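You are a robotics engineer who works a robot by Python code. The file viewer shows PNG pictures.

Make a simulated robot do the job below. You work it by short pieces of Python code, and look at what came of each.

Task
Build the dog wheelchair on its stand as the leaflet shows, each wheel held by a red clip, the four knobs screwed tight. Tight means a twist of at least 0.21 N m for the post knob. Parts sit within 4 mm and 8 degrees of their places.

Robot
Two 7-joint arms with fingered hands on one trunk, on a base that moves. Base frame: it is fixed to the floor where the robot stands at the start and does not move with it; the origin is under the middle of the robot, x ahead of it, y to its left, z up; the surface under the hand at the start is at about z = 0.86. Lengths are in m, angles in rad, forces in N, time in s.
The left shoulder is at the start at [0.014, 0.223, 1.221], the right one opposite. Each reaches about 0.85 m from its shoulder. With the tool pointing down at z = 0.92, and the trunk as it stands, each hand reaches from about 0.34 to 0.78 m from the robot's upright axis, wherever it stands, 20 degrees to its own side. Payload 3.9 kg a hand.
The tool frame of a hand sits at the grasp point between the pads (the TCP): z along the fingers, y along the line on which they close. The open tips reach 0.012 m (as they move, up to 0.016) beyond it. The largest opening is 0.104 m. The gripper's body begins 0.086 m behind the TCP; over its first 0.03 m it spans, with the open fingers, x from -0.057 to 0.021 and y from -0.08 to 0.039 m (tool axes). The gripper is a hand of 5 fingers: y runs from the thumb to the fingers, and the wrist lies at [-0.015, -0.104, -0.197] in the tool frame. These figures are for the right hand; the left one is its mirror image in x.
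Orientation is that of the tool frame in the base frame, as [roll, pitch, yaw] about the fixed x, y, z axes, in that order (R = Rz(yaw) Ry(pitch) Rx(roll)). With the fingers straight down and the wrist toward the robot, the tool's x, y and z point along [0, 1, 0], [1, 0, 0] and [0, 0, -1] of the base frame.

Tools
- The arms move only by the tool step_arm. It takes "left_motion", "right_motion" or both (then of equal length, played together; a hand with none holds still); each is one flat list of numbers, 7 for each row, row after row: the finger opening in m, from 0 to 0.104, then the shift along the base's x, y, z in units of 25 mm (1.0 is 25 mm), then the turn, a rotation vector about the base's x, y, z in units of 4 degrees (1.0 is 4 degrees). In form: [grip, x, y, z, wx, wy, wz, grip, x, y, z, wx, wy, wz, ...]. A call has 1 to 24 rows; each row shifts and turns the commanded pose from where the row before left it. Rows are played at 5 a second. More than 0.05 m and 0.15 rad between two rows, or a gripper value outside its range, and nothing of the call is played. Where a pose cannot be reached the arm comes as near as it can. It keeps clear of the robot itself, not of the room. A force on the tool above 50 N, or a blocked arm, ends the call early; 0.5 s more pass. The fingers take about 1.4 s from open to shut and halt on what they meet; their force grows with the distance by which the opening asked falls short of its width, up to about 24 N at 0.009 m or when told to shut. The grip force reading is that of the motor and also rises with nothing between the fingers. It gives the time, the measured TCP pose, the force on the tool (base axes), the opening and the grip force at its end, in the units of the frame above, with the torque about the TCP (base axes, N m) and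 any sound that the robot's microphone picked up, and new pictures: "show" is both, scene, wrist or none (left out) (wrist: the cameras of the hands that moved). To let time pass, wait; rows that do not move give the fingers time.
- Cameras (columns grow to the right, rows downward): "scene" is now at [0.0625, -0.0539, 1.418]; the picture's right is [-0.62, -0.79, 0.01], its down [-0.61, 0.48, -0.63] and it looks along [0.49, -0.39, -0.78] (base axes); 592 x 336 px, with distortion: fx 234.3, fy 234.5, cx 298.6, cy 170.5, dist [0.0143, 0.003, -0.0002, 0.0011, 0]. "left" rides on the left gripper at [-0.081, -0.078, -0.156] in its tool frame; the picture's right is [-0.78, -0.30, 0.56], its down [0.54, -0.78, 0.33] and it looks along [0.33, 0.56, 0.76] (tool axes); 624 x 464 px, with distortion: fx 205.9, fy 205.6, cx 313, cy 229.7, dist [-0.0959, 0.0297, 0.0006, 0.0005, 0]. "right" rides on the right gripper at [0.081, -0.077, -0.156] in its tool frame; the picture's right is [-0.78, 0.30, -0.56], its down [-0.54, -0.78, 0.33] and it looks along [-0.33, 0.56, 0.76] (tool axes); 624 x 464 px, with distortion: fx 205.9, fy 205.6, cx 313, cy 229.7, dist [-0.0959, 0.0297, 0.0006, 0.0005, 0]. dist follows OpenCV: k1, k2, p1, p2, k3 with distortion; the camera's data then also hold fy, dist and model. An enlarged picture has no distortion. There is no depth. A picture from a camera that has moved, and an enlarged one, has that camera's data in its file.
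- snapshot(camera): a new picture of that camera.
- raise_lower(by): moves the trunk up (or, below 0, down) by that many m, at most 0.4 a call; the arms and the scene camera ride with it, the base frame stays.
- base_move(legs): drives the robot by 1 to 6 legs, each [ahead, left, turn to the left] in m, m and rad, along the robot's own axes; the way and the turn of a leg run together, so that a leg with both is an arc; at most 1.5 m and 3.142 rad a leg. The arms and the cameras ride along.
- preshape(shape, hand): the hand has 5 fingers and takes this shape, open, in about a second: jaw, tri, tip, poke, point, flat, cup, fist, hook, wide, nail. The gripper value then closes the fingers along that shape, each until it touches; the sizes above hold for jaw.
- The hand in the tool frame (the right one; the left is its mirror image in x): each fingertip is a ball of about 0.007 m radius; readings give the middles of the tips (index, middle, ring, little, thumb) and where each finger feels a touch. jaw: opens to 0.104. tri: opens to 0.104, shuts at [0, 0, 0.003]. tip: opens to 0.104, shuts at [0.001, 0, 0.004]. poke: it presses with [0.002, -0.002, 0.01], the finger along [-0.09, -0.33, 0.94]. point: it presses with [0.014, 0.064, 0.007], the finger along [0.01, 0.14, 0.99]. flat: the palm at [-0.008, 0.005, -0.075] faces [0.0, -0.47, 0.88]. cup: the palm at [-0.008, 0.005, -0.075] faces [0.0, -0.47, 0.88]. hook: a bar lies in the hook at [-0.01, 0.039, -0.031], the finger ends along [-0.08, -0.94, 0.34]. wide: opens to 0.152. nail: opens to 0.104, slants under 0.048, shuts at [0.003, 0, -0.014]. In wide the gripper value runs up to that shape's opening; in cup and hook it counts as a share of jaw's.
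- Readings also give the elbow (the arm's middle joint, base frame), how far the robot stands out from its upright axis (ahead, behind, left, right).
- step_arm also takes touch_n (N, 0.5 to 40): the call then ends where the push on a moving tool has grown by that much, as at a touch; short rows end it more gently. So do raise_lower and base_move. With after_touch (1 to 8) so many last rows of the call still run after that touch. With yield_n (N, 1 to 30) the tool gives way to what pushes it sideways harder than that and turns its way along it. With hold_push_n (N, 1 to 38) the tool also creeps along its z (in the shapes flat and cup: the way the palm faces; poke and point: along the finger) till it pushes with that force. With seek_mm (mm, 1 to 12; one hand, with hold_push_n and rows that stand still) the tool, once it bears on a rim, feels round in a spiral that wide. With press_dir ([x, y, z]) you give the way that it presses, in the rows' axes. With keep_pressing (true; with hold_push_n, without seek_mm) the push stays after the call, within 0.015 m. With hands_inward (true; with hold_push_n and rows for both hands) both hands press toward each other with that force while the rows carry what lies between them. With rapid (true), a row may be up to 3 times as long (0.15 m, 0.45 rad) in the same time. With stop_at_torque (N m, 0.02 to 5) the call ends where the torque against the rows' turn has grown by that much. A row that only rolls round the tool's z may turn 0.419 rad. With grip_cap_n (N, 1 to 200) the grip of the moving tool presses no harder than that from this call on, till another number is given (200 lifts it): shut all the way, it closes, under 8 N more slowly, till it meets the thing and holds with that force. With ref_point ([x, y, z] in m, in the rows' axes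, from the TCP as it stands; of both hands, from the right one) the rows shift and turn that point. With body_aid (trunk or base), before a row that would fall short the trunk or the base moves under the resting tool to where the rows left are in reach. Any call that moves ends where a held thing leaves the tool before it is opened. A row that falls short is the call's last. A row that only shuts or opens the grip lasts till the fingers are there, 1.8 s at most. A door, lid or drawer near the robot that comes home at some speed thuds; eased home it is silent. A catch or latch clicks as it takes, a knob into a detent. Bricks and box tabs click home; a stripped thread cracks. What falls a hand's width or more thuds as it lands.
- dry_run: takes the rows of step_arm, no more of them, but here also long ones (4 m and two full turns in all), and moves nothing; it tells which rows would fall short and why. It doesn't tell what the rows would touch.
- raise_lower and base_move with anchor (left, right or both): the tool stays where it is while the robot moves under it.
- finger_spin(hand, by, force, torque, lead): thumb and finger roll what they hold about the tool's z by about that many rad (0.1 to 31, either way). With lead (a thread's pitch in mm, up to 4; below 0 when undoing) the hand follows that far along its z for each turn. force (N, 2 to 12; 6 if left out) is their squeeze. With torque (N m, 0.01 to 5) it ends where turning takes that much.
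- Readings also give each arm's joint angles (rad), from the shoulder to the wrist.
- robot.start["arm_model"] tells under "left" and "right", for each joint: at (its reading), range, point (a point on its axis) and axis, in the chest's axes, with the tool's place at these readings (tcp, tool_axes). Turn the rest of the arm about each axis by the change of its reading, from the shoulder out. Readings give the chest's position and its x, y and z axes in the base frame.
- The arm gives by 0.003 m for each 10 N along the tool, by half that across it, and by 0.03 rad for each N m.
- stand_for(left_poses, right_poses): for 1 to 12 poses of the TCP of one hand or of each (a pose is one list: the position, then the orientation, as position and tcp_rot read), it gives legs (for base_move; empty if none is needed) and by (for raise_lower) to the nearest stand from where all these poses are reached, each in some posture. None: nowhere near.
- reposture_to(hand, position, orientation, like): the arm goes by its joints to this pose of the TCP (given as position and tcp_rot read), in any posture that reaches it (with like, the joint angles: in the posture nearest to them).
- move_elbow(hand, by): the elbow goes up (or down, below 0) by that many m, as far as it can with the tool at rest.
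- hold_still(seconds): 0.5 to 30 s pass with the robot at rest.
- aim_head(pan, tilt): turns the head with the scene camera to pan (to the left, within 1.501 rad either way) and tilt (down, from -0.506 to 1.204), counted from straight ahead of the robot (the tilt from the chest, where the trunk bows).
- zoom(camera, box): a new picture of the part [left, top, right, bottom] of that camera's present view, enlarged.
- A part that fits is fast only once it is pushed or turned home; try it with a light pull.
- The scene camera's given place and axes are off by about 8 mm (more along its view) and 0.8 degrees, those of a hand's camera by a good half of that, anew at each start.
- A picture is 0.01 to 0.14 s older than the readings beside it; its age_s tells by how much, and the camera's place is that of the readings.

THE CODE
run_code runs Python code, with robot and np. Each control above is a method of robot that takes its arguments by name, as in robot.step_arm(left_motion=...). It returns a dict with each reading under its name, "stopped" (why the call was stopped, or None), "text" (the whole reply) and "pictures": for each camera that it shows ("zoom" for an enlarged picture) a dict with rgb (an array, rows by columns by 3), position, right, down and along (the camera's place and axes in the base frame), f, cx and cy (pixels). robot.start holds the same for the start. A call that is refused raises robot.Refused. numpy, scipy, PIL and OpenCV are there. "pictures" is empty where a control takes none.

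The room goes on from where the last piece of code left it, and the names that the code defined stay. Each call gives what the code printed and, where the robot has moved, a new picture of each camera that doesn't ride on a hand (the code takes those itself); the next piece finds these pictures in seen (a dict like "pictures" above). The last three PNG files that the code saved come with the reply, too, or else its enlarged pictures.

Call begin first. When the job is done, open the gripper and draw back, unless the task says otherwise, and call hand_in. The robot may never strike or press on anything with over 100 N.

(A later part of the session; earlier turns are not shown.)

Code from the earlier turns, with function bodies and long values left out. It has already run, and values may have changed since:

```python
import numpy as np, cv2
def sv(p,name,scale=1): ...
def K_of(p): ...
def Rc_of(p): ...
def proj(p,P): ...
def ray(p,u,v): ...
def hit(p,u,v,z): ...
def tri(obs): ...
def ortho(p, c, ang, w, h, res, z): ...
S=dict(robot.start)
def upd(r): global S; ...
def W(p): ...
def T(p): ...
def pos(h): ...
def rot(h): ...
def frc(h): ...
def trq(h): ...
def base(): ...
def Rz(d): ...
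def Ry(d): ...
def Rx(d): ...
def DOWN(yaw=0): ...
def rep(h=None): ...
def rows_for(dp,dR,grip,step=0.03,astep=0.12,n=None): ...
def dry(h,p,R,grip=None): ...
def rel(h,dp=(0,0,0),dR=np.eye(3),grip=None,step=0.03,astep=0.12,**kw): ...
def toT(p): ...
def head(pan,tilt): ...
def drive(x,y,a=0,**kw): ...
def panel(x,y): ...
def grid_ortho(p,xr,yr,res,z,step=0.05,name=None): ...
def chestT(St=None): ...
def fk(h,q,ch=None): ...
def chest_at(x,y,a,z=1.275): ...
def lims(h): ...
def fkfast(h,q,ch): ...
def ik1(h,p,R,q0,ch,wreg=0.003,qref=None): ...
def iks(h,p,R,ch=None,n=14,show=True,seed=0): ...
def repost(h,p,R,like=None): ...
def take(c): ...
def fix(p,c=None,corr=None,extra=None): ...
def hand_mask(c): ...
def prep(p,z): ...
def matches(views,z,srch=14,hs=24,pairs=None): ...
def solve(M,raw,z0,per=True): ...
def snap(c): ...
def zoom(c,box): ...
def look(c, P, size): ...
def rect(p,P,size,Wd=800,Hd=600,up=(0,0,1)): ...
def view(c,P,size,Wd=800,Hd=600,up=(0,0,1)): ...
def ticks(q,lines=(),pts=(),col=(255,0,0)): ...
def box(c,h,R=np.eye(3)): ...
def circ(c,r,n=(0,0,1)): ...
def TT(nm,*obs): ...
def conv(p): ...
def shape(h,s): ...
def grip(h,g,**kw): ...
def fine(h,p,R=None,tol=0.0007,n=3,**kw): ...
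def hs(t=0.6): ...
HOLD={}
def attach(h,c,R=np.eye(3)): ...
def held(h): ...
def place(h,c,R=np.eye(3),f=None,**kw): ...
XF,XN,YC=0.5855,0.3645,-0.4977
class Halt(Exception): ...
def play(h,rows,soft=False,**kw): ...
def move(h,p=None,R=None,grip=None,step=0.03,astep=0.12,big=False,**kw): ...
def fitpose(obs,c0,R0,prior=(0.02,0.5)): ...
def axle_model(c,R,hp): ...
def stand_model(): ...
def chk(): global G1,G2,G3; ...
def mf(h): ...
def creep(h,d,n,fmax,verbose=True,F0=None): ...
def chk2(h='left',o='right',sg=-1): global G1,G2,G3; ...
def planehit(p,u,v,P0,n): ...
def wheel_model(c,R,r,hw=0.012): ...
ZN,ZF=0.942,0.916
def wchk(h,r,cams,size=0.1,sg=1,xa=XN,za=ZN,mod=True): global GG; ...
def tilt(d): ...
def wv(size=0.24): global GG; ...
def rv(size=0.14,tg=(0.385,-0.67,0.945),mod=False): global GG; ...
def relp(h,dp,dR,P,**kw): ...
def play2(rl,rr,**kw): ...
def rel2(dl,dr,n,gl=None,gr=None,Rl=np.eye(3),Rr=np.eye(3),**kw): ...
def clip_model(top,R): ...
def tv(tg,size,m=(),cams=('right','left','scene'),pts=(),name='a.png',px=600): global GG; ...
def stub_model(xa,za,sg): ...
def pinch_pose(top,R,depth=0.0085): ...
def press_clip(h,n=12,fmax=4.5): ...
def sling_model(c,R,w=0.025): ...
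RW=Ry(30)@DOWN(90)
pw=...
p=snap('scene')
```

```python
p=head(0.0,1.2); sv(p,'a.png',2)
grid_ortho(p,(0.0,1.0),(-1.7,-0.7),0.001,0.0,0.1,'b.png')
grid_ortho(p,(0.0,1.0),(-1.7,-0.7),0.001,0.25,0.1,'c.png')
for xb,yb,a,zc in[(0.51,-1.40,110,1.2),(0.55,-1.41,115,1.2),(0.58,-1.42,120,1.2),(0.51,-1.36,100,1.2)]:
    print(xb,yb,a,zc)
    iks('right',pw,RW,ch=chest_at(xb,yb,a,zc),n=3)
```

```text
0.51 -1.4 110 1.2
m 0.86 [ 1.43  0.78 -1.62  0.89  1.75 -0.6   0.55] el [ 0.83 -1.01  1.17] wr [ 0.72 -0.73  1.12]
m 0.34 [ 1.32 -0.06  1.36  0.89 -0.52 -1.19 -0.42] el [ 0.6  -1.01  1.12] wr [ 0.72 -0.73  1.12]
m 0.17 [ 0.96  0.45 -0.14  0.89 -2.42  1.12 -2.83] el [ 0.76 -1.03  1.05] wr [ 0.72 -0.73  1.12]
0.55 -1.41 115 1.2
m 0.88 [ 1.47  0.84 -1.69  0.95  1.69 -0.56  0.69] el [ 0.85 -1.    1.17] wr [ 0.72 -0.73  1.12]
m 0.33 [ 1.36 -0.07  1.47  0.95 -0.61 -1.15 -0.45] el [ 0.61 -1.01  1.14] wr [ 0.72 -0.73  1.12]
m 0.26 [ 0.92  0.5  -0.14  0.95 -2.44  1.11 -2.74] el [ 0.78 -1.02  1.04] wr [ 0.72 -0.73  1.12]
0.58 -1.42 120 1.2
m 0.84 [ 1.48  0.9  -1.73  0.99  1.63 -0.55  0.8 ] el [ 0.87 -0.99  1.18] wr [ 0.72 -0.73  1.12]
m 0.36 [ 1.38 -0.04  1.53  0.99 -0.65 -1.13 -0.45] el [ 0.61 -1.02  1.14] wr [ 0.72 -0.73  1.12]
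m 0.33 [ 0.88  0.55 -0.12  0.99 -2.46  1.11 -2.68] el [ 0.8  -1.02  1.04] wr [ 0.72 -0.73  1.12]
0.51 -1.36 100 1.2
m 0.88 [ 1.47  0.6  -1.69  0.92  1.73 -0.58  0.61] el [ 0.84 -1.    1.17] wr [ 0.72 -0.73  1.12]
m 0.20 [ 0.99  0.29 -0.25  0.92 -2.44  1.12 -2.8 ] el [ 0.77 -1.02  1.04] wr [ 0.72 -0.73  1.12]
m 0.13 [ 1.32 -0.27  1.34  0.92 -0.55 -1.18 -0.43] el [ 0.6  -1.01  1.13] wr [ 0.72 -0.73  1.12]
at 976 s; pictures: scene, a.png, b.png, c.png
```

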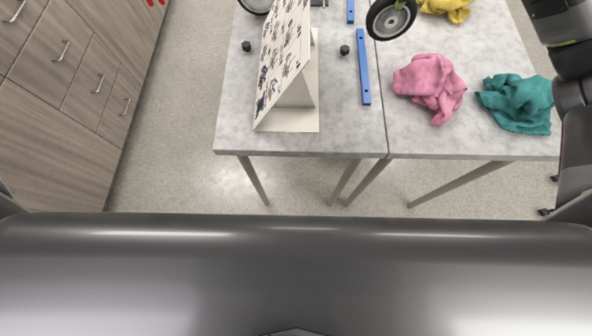

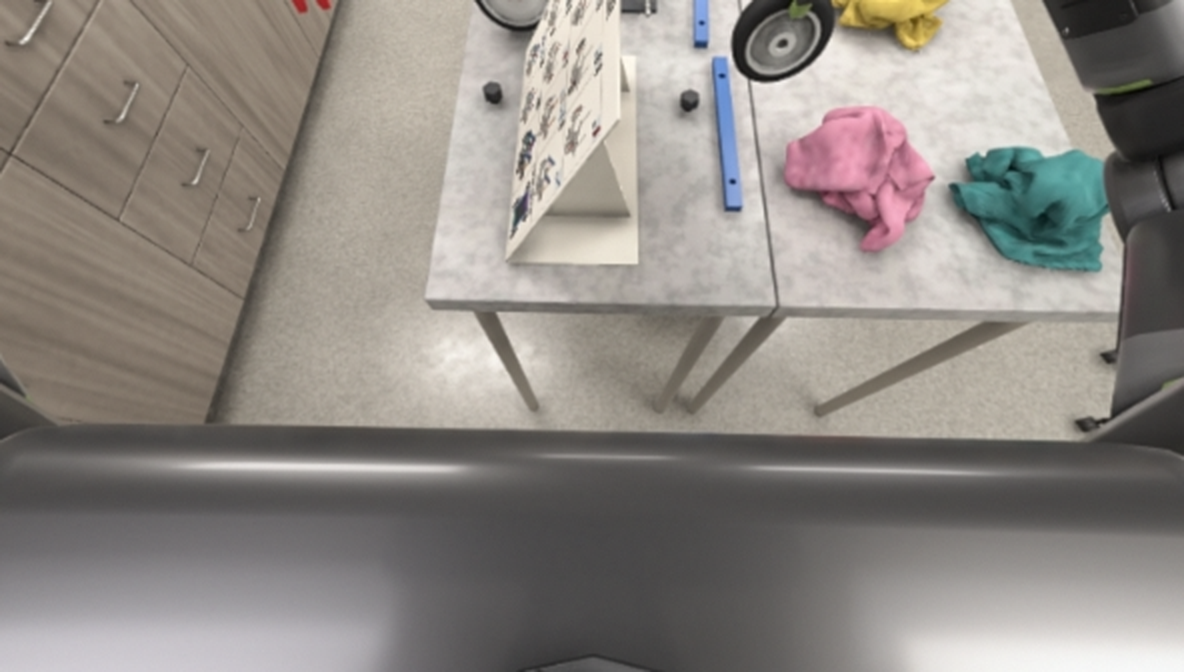

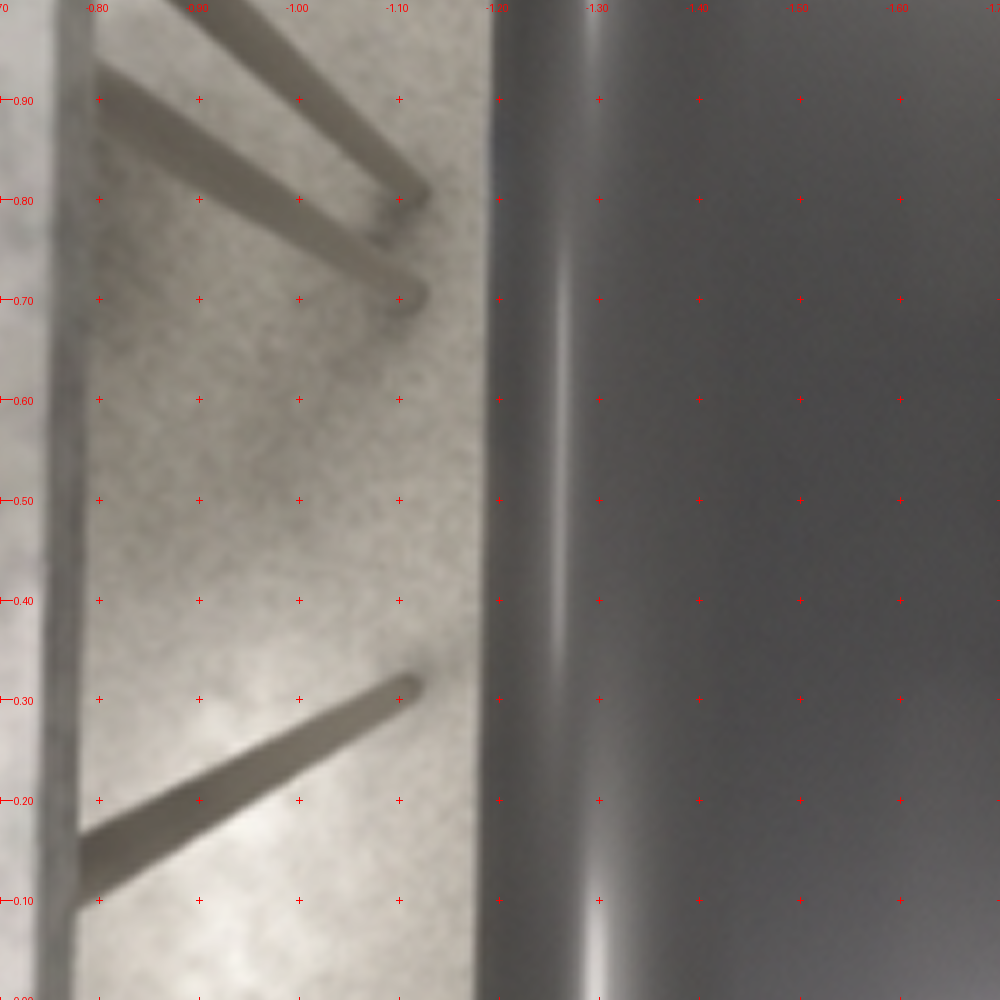

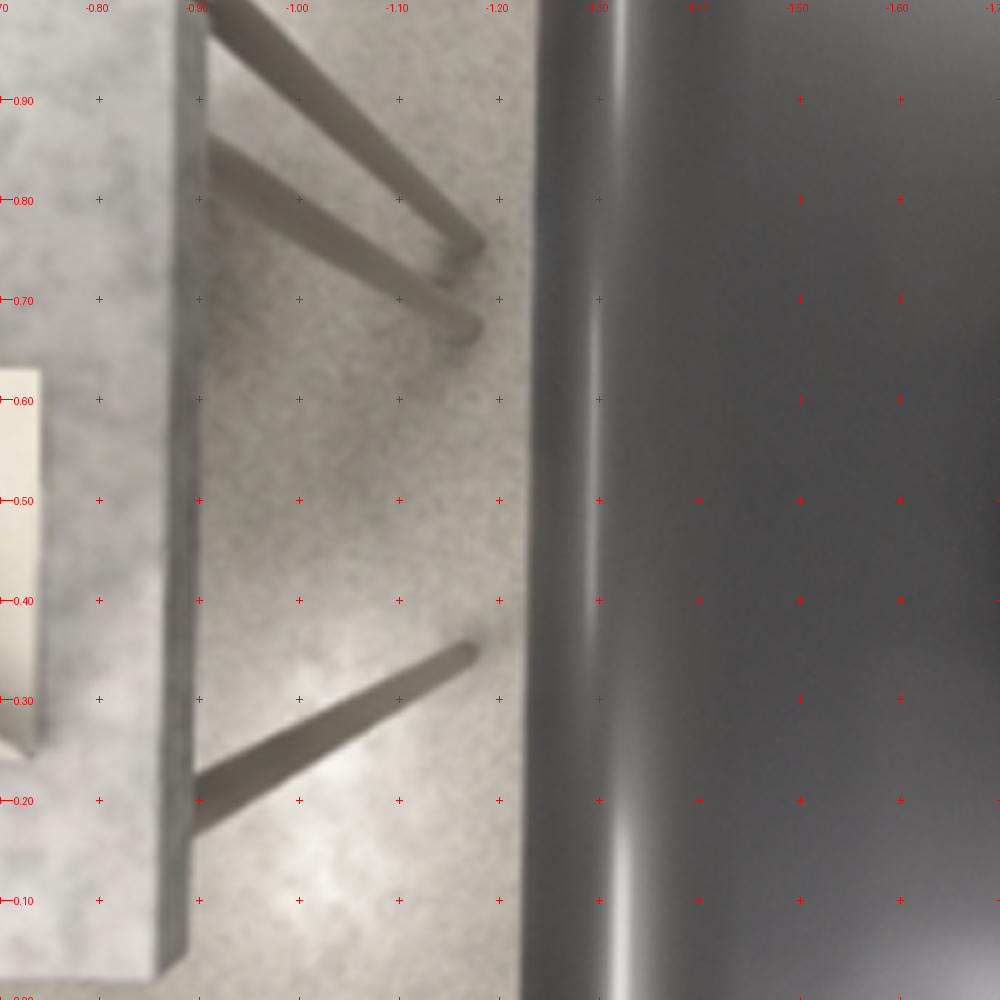

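```python
p=head(-0.1,0.95); sv(p,'a.png',2)
print(p['position'],S['chest position'],T(S['chest position']),S['trunk travel left (down, up)'])
q=snap('left'); sv(q,'b.png',1.5)
```

```text
[ 0.52118205 -1.42775264  1.469     ] [-0.0732, -1.6079, 1.2767] [ 0.51321004 -1.52555436  1.2767    ] [-0.391, 0.001]
at 977 s; pictures: scene, a.png, b.png
```

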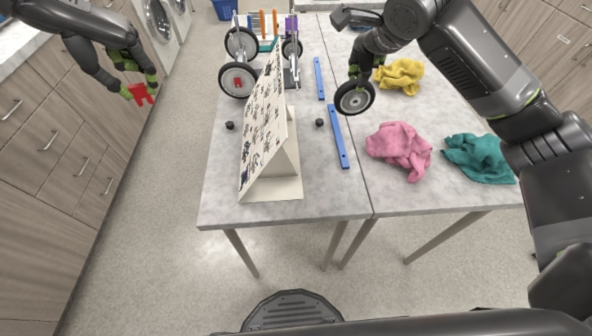

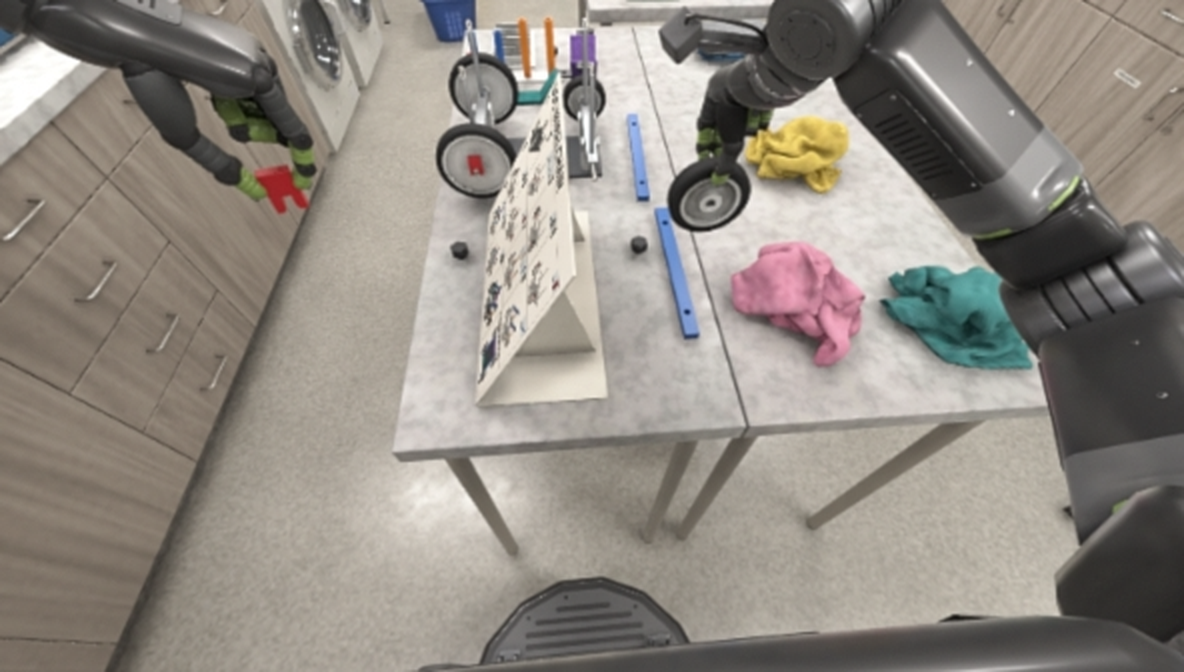

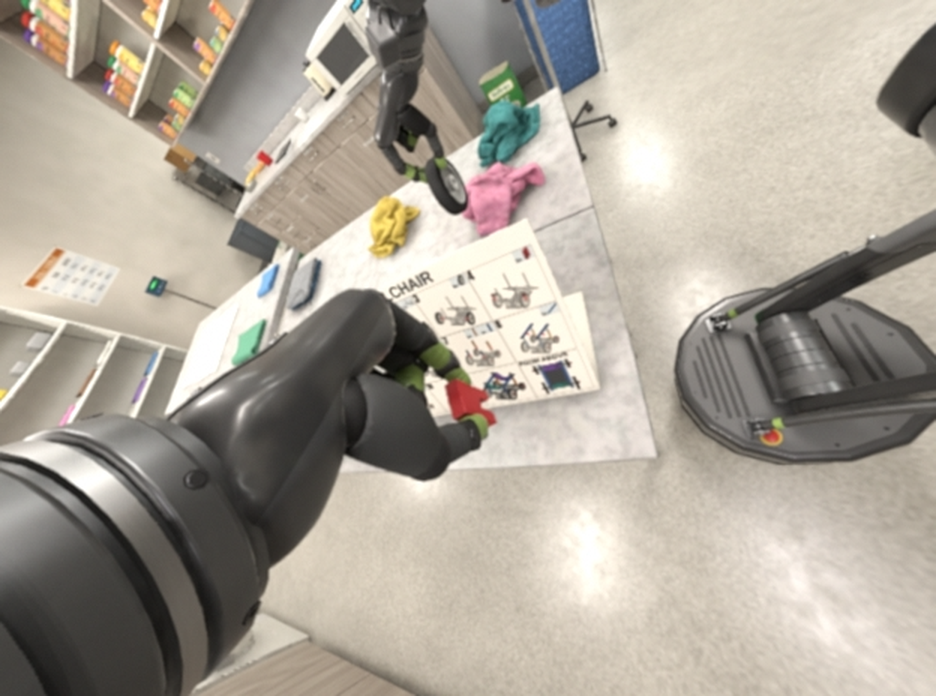

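```python
A=grid_ortho(q,(0.1,0.9),(-1.9,-1.0),0.001,0.22,0.1)
B=grid_ortho(p,(0.1,0.9),(-1.9,-1.0),0.001,0.22,0.1)
sv(np.hstack([A,B]),'a.png'); print(base())
```

```text
[ 0.51185235 -1.49744285  1.5740098 ]
at 977 s; pictures: a.png
```

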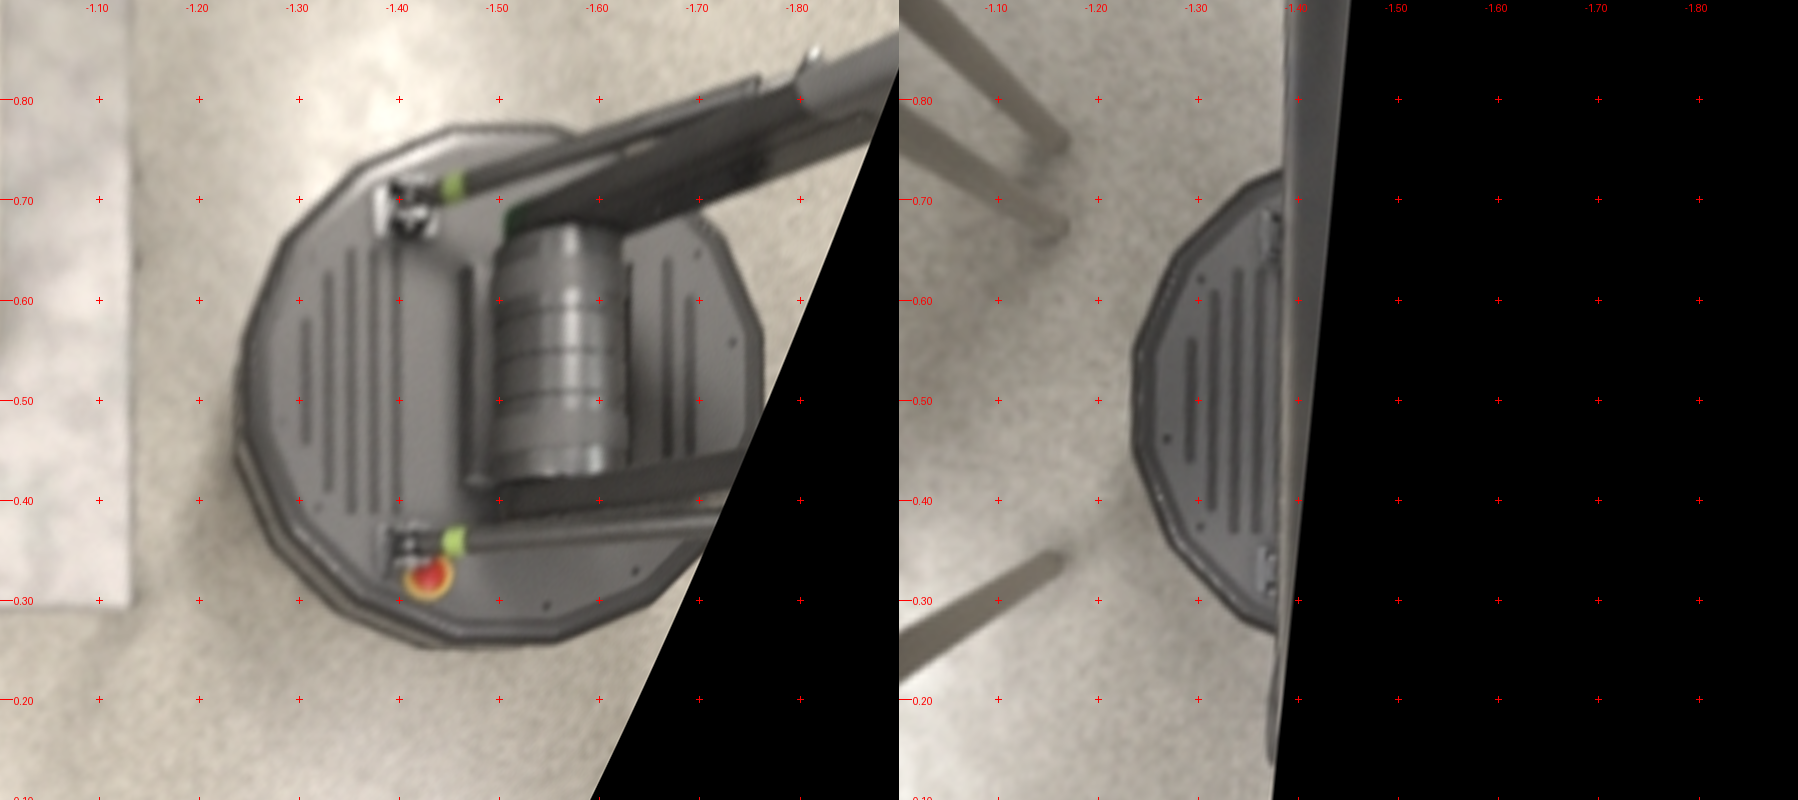

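```python
move('right',[0.72,-0.86,1.10],DOWN(90))
print(S['right_joint angles'])
drive(0.51,-1.385,108,anchor='right')
rep(); print(S['right_joint angles'])
p=head(-0.35,0.75); sv(p,'a.png',2)
```

```text
[1.248, 0.525, -0.92, 1.319, 0.791, -1.405, 0.586]
base [ 0.508 -1.39   1.884] None
left p [ 0.173  -1.0597  1.2318] y [ 0.794  0.608 -0.002] z [-0.001 -0.002 -1.   ] F [ 0.  -0.1 -1. ] M [-0.01  0.01 -0.01] gap 0.0202 gf 24.0 el [ 0.   -1.31  1.21]
right p [ 0.7228 -0.8579  1.0999] y [0.006 1.    0.001] z [-0.002  0.001 -1.   ] F [ 0.1 -0.1 -0.8] M [ 0.02 -0.02  0.01] gap 0.0187 gf 23.2 el [ 0.98 -1.12  1.21]
{'left_touch': [[-0.0007, 0.0131, 0.0026], None, None, None, [-0.0013, -0.0112, 0.0019]], 'right_touch': [[0.0078, 0.0131, 0.0035], [-0.0091, 0.012, 0.0033], None, None, [-0.0001, -0.0116, 0.003]]}
[0.881, 1.246, -0.695, 2.11, 0.939, -1.518, 1.009]
at 985 s; pictures: scene, a.png
```

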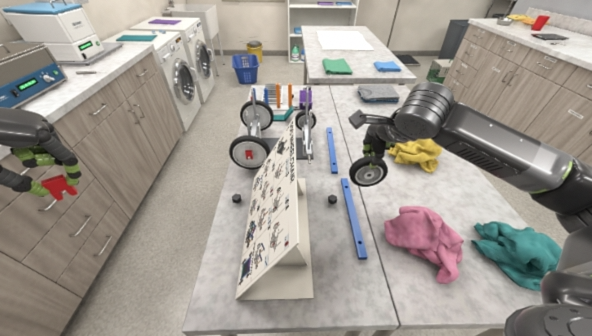

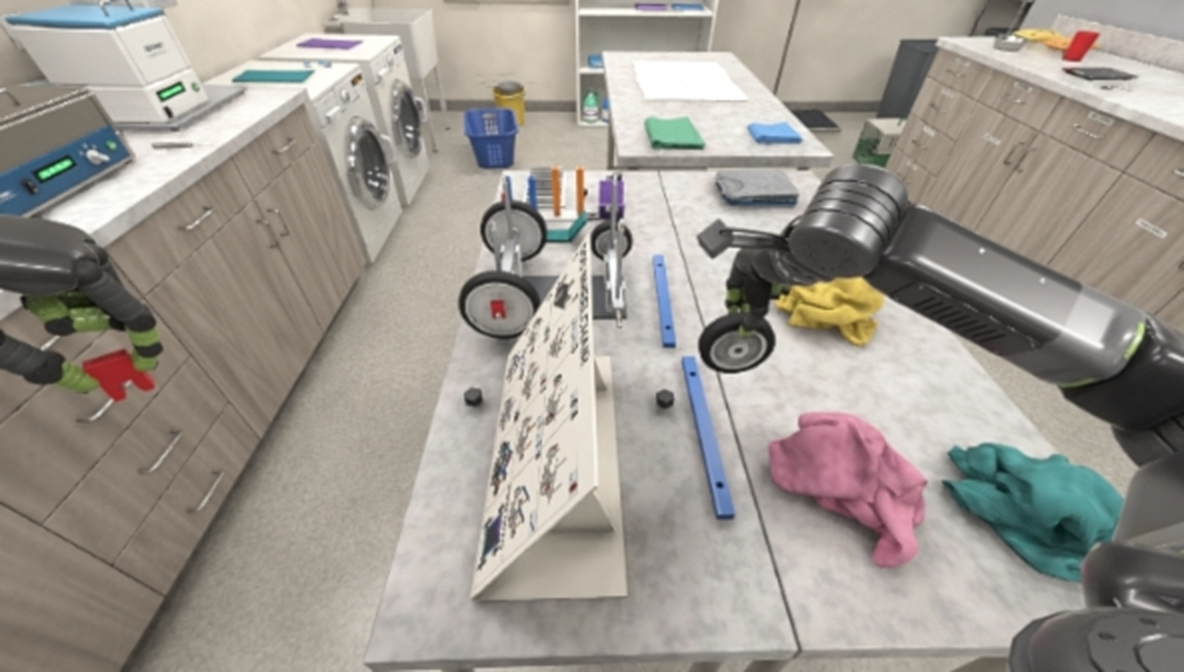

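```python
RWH=Ry(30)
place('right',[0.68,-0.76,1.0],RWH,astep=0.08)
rep('right'); print(S['right_joint angles'], S['trunk travel left (down, up)'])
c,R=held('right')
G1=[view(k,[XF,YC-0.155,ZF],0.07,600,600) for k in('right','scene')]
G2=[view(k,c,0.14,600,600) for k in('right','scene')]
sv(np.hstack([ticks(g,stub_model(XF,ZF,-1)) for g in G1]),'a.png')
sv(np.hstack([ticks(g,wheel_model(c,R,0.05)) for g in G2]),'b.png')
sv(snap('right'),'c.png',1.5)
```

```text
right p [ 0.6989 -0.763   1.0382] y [-0.003  1.    -0.001] z [-0.503 -0.002 -0.864] F [ 0.1  0.6 -0.5] M [ 0.02 -0.   -0.02] gap 0.0176 gf 22.5 el [ 0.97 -1.13  1.18]
{'left_touch': [[0.0006, 0.0124, 0.0034], None, None, None, [-0.0009, -0.0113, 0.0016]], 'right_touch': [[0.0088, 0.012, 0.0043], [-0.009, 0.0133, 0.0034], None, None, [-0.0009, -0.0122, 0.0031]], "right joints allow a turn about the tool's z of": [2.443, -1.92]}
[0.663, 1.159, -0.621, 1.653, 1.227, -0.867, 0.808] [-0.391, 0.0]
at 987 s; pictures: scene, a.png, b.png, c.png
```

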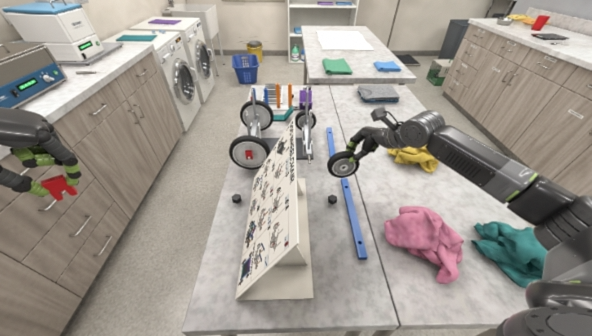

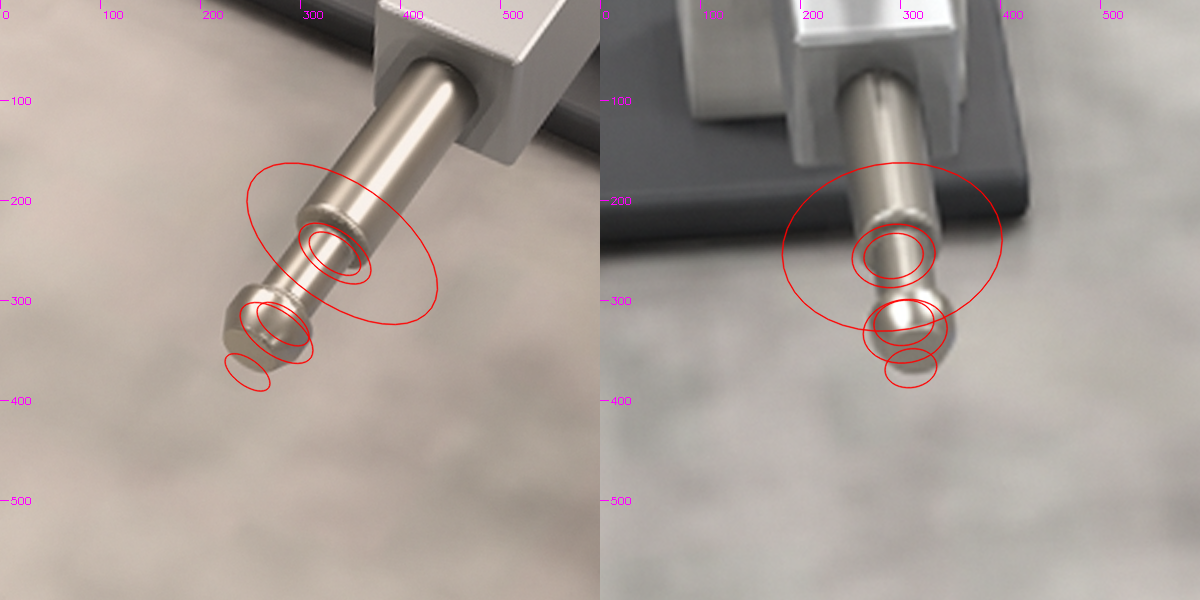

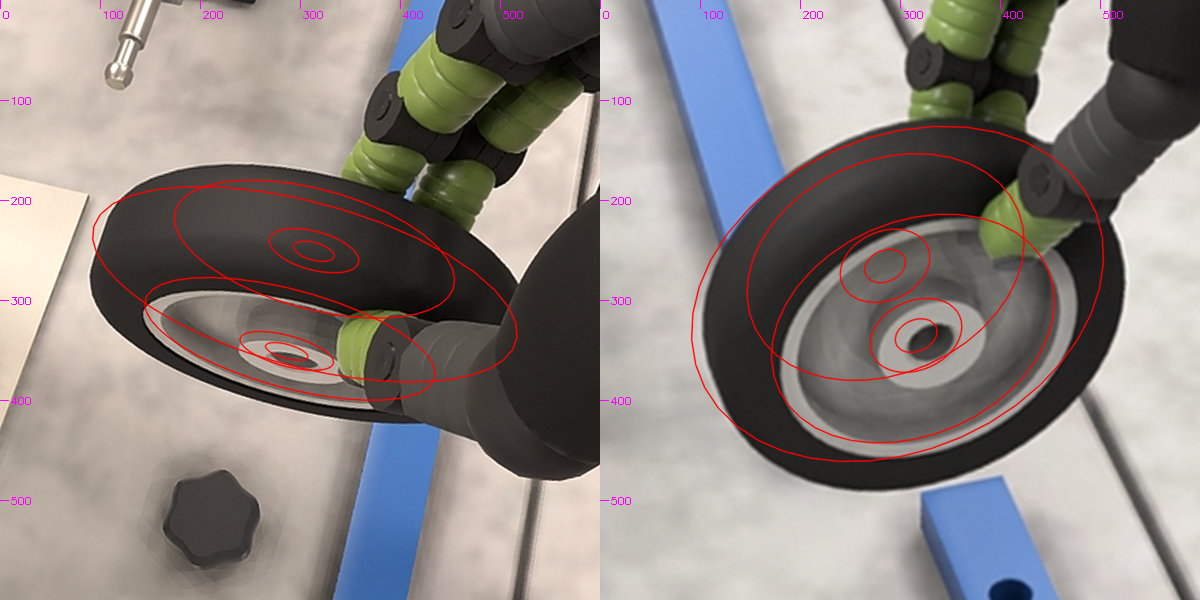

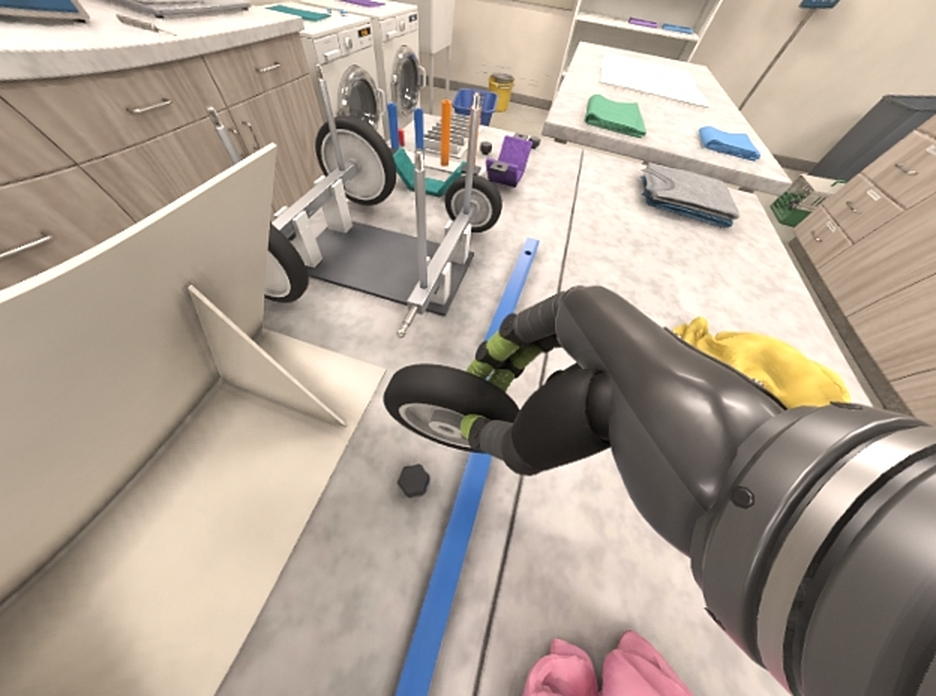

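```python
ball=TT('ball',(G1[0],267,328),(G1[1],311,329))
hub=TT('hub',(G2[0],297,360),(G2[1],330,343))
print('model hub',c-R[:,1]*0.013)
c2=hub+R[:,1]*0.012
sv(np.hstack([ticks(g,wheel_model(c2,R,0.05)) for g in G2]),'b.png',1.5)
```

```text
ball [ 0.5857 -0.6603  0.9186] [4.5 4.5]
hub [ 0.6809 -0.7758  1.    ] [1.1 1.1]
model hub [ 0.67798706 -0.77492475  1.00223726]
at 987 s; pictures: b.png
```

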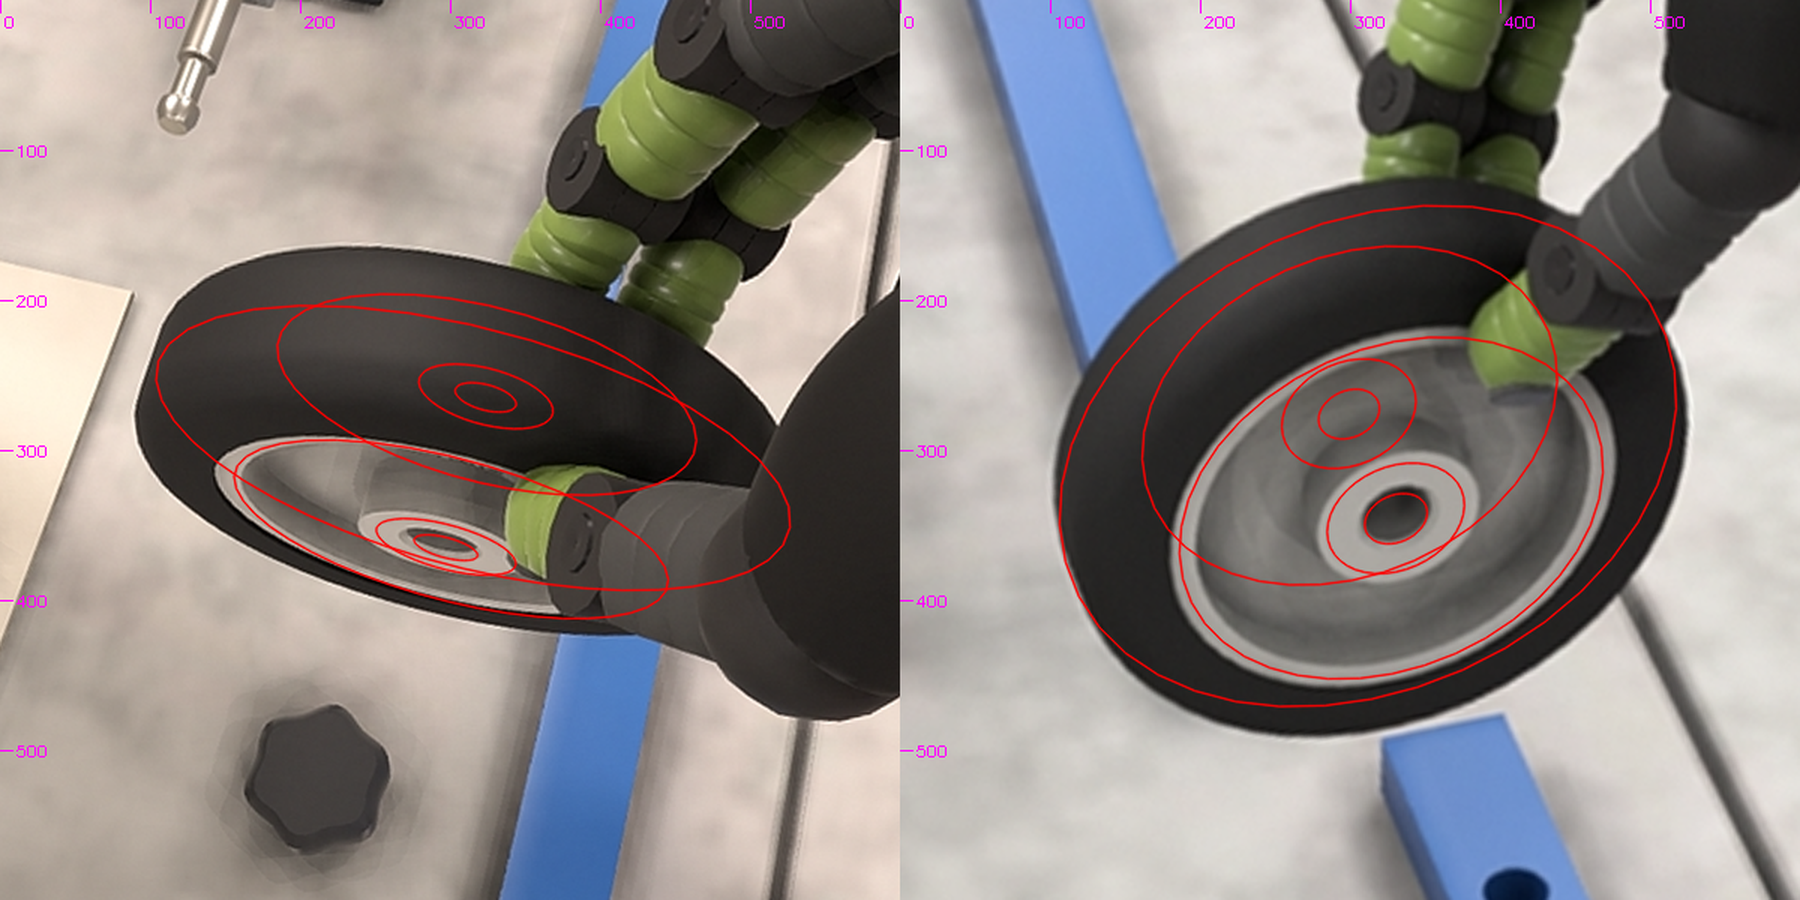

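```python
attach('right',c2,R)
r=upd(robot.raise_lower(by=-0.07,anchor='right')); rep(); print(T(S['chest position']),S['right_joint angles'])
Rt=RWH@HOLD['right'][1].T
print(dry('right',np.array([XF,YC-0.13,0.918])-Rt@HOLD['right'][0],Rt))
place('right',[0.62,-0.705,0.96],RWH)
rep('right'); print(S['right_joint angles'])
c,R=held('right')
tv((c+ball)/2,0.16,wheel_model(c,R,0.05),cams=('right','scene'),pts=[ball],px=800)
```

```text
left p [ 0.1726 -1.0596  1.1623] y [ 0.795  0.606 -0.002] z [-0.001 -0.002 -1.   ] F [ 0.2  0.2 -0.2] M [ 0.03 -0.01  0.01] gap 0.0201 gf 23.6 el [ 0.01 -1.3   1.14]
right p [ 0.6993 -0.7629  1.0385] y [-0.003  1.    -0.001] z [-0.503 -0.002 -0.864] F [-0.9  0.6 -1.4] M [-0.03 -0.04  0.  ] gap 0.0186 gf 22.7 el [ 0.97 -1.11  1.13]
{'left_touch': [[0.0005, 0.0129, 0.0032], None, None, None, [-0.0004, -0.0109, 0.0019]], 'right_touch': [[0.0095, 0.0116, 0.0041], [-0.0091, 0.0123, 0.0026], None, None, [0.0007, -0.0121, 0.0033]]}
[ 0.51993394 -1.41043177  1.2089    ] [0.808, 1.194, -0.585, 1.7, 1.283, -1.026, 0.834]
every row is in reach
right fingertips at the last pose, as now bent (base frame): [[0.332, -0.785, 0.956], [0.347, -0.789, 0.948], [0.385, -0.827, 1.0], [0.397, -0.832, 0.998], [0.328, -0.818, 0.952]]
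right p [ 0.6383 -0.7057  0.9971] y [-0.003  1.    -0.001] z [-0.503 -0.002 -0.864] F [ 0.   1.1 -0.7] M [ 0.    0.   -0.02] gap 0.0186 gf 22.4 el [ 0.91 -1.06  1.09]
{'left_touch': [[-0.0003, 0.0136, 0.0029], None, None, None, [-0.001, -0.0106, 0.0024]], 'right_touch': [[0.0091, 0.0122, 0.0041], [-0.0093, 0.0119, 0.0033], None, None, [-0.0002, -0.0123, 0.003]], "right joints allow a turn about the tool's z of": [1.92, -1.571]}
[0.925, 0.909, -0.675, 1.454, 1.11, -1.028, 0.794]
at 991 s; pictures: scene, a.png
```

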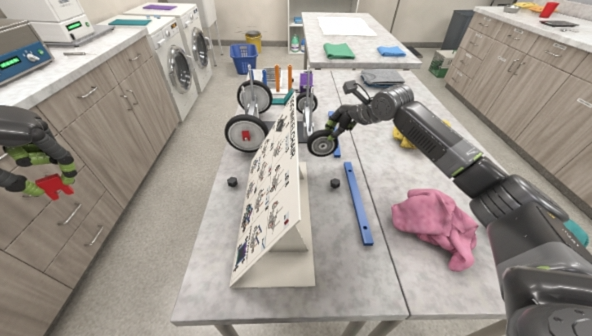

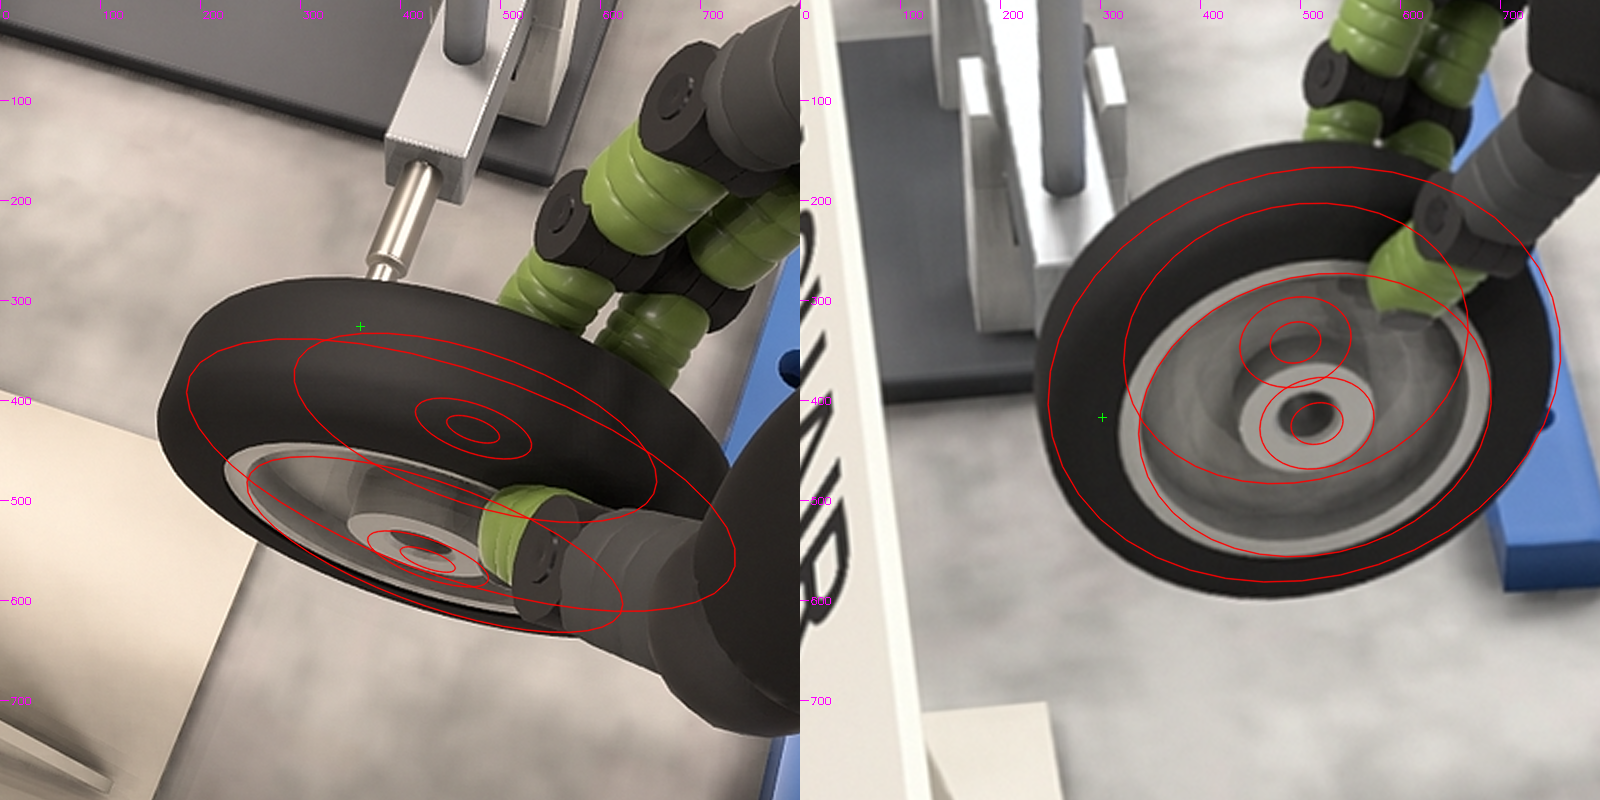

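```python
hub=TT('hub',(GG[0],421,543),(GG[1],506,416))
attach('right',hub+R[:,1]*0.012,R)
place('right',[0.590,-0.692,0.93],RWH)
place('right',[0.5857,-0.688,0.9185],RWH,f=fine)
hs(0.6); rep('right')
c,R=held('right'); print(c)
tv((c+ball)/2+[0,0.01,0],0.16,wheel_model(c,R,0.05)+axle_model([XF,YC,0.9175],np.eye(3),0.174),cams=('right','scene'),pts=[ball],px=800)
```

```text
hub [ 0.6185 -0.7172  0.959 ] [0.8 0.7]
right p [ 0.6063 -0.6887  0.957 ] y [-0.005  1.    -0.002] z [-0.504 -0.004 -0.864] F [ 0.5 -0.5 -0.2] M [ 0.01 -0.04 -0.02] gap 0.0181 gf 21.4 el [ 0.88 -1.05  1.07]
{'left_mean force': [0.24, -0.25, -0.08], 'left_touch': [[0.0, 0.0135, 0.0035], None, None, None, [-0.0001, -0.0108, 0.0012]], 'right_mean force': [-0.18, -0.09, -1.02], 'right_touch': [[0.0097, 0.0134, 0.004], [-0.0089, 0.0128, 0.0031], None, None, [0.0009, -0.0116, 0.003]]}
[ 0.58645995 -0.68823317  0.91895545]
at 994 s; pictures: scene, a.png
```

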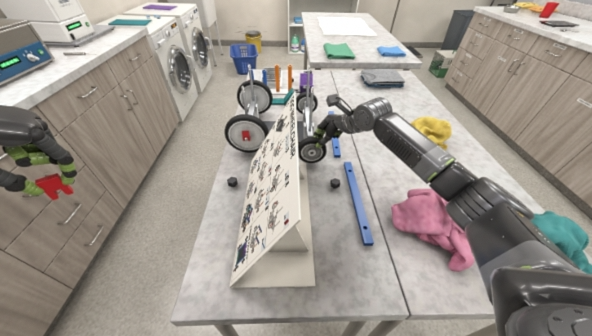

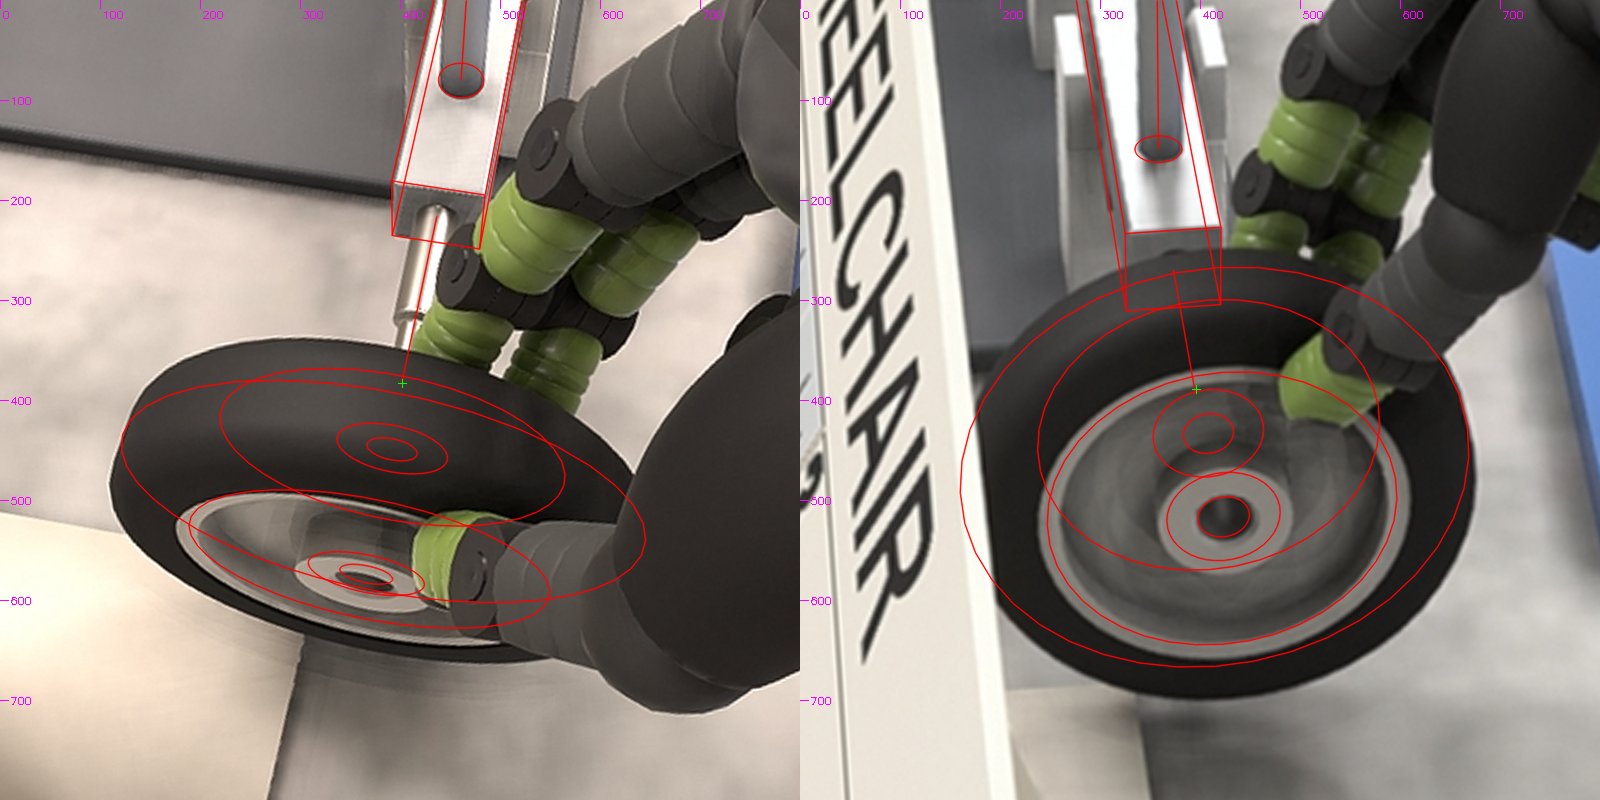

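```python
hub=TT('hub',(GG[0],364,581),(GG[1],424,516))
attach('right',hub+R[:,1]*0.012,R)
c,R=held('right'); print(c)
d=np.array([0.5857,-0.680,0.918])-c; print(d)
rel('right',d); hs(0.6); F0=mf('right').copy(); print(held('right')[0],F0)
for i in range(9):
    stop=creep('right',[0,0.0025,0],1,1.5,F0=F0); print('   ',held('right')[0].round(4))
    if stop: break
```

```text
hub [ 0.5865 -0.7031  0.9206] [0.4 0.4]
[ 0.58648604 -0.69112848  0.92058602]
[-0.00078604  0.01112848 -0.00258602]
[ 0.58472089 -0.67883481  0.91648602] [-0.13753306 -0.36439629 -0.79      ]
[ 0.6045 -0.6745  0.9544] [ 0.3 -0.1 -0.6] [-0.01 -0.04 -0.01] 
    [ 0.5848 -0.677   0.918 ]
[ 0.6048 -0.6727  0.9541] [ 0.1 -1.4  0. ] [-0.03  0.01  0.02] 
    [ 0.585  -0.6752  0.9177]
[ 0.6054 -0.6695  0.9553] [ 0.2 -1.1  1. ] [ 0.01 -0.01  0.  ] 
    [ 0.5856 -0.6719  0.9189]
[ 0.6053 -0.6673  0.9541] [ 0.3 -0.5  1.1] [-0.02  0.03  0.02] 
    [ 0.5855 -0.6697  0.9177]
[ 0.6061 -0.6641  0.9538] [ 0.3 -0.3  0.9] [-0.01  0.02  0.02] 
    [ 0.5863 -0.6665  0.9174]
[ 0.6063 -0.6628  0.9541] [-0.3 -0.5  0.7] [0.01 0.04 0.05] 
    [ 0.5865 -0.6652  0.9177]
[ 0.6048 -0.661   0.9539] [ 0.5 -0.2  0.8] [ 0.01  0.01 -0.01] 
    [ 0.585  -0.6635  0.9175]
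[ 0.6061 -0.6571  0.9546] [ 0.  -1.1  0.7] [0.01 0.01 0.03] 
    [ 0.5864 -0.6596  0.9182]
[ 0.6054 -0.6551  0.9539] [ 0.6 -1.2  0.8] [0.03 0.01 0.  ] 
    [ 0.5856 -0.6576  0.9175]
at 1004 s; pictures: scene
```

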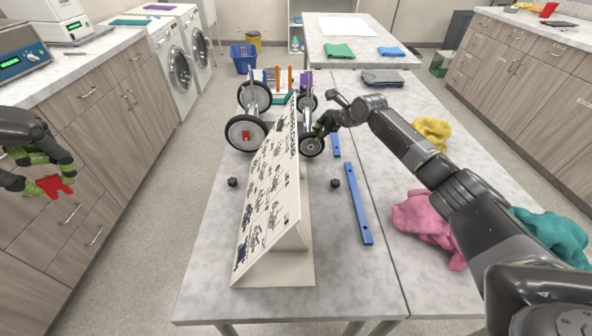

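```python
creep('right',[0,0.0025,0.001],1,1.5,F0=F0)
for i in range(4):
    stop=creep('right',[0,0.0025,0],1,1.5,F0=F0); print('   ',held('right')[0].round(4))
    if stop: break
c,R=held('right')
tv(c+[0,0.02,0.01],0.18,wheel_model(c,R,0.05)+axle_model([XF,YC,0.9175],np.eye(3),0.174),cams=('right','scene'),pts=[ball],px=800)
sv(snap('right'),'b.png',1.5)
```

```text
[ 0.6051 -0.6521  0.9544] [-0.1 -0.6  0.4] [-0.01  0.01  0.01] 
[ 0.6061 -0.6501  0.9545] [-0.3 -0.3  0.6] [-0.03  0.01 -0.02] 
    [ 0.5863 -0.6525  0.9181]
[ 0.6041 -0.6478  0.9543] [ 0.3 -0.5  0.6] [ 0.02 -0.    0.02] 
    [ 0.5844 -0.6502  0.9179]
[ 0.6058 -0.6453  0.9545] [-0.  -0.1 -0.4] [ 0.02 -0.   -0.02] 
    [ 0.586  -0.6478  0.9181]
[ 0.6056 -0.6429  0.9552] [ 0.  -0.5  0.3] [0.01 0.03 0.02] 
    [ 0.5858 -0.6453  0.9188]
at 1009 s; pictures: scene, a.png, b.png
```

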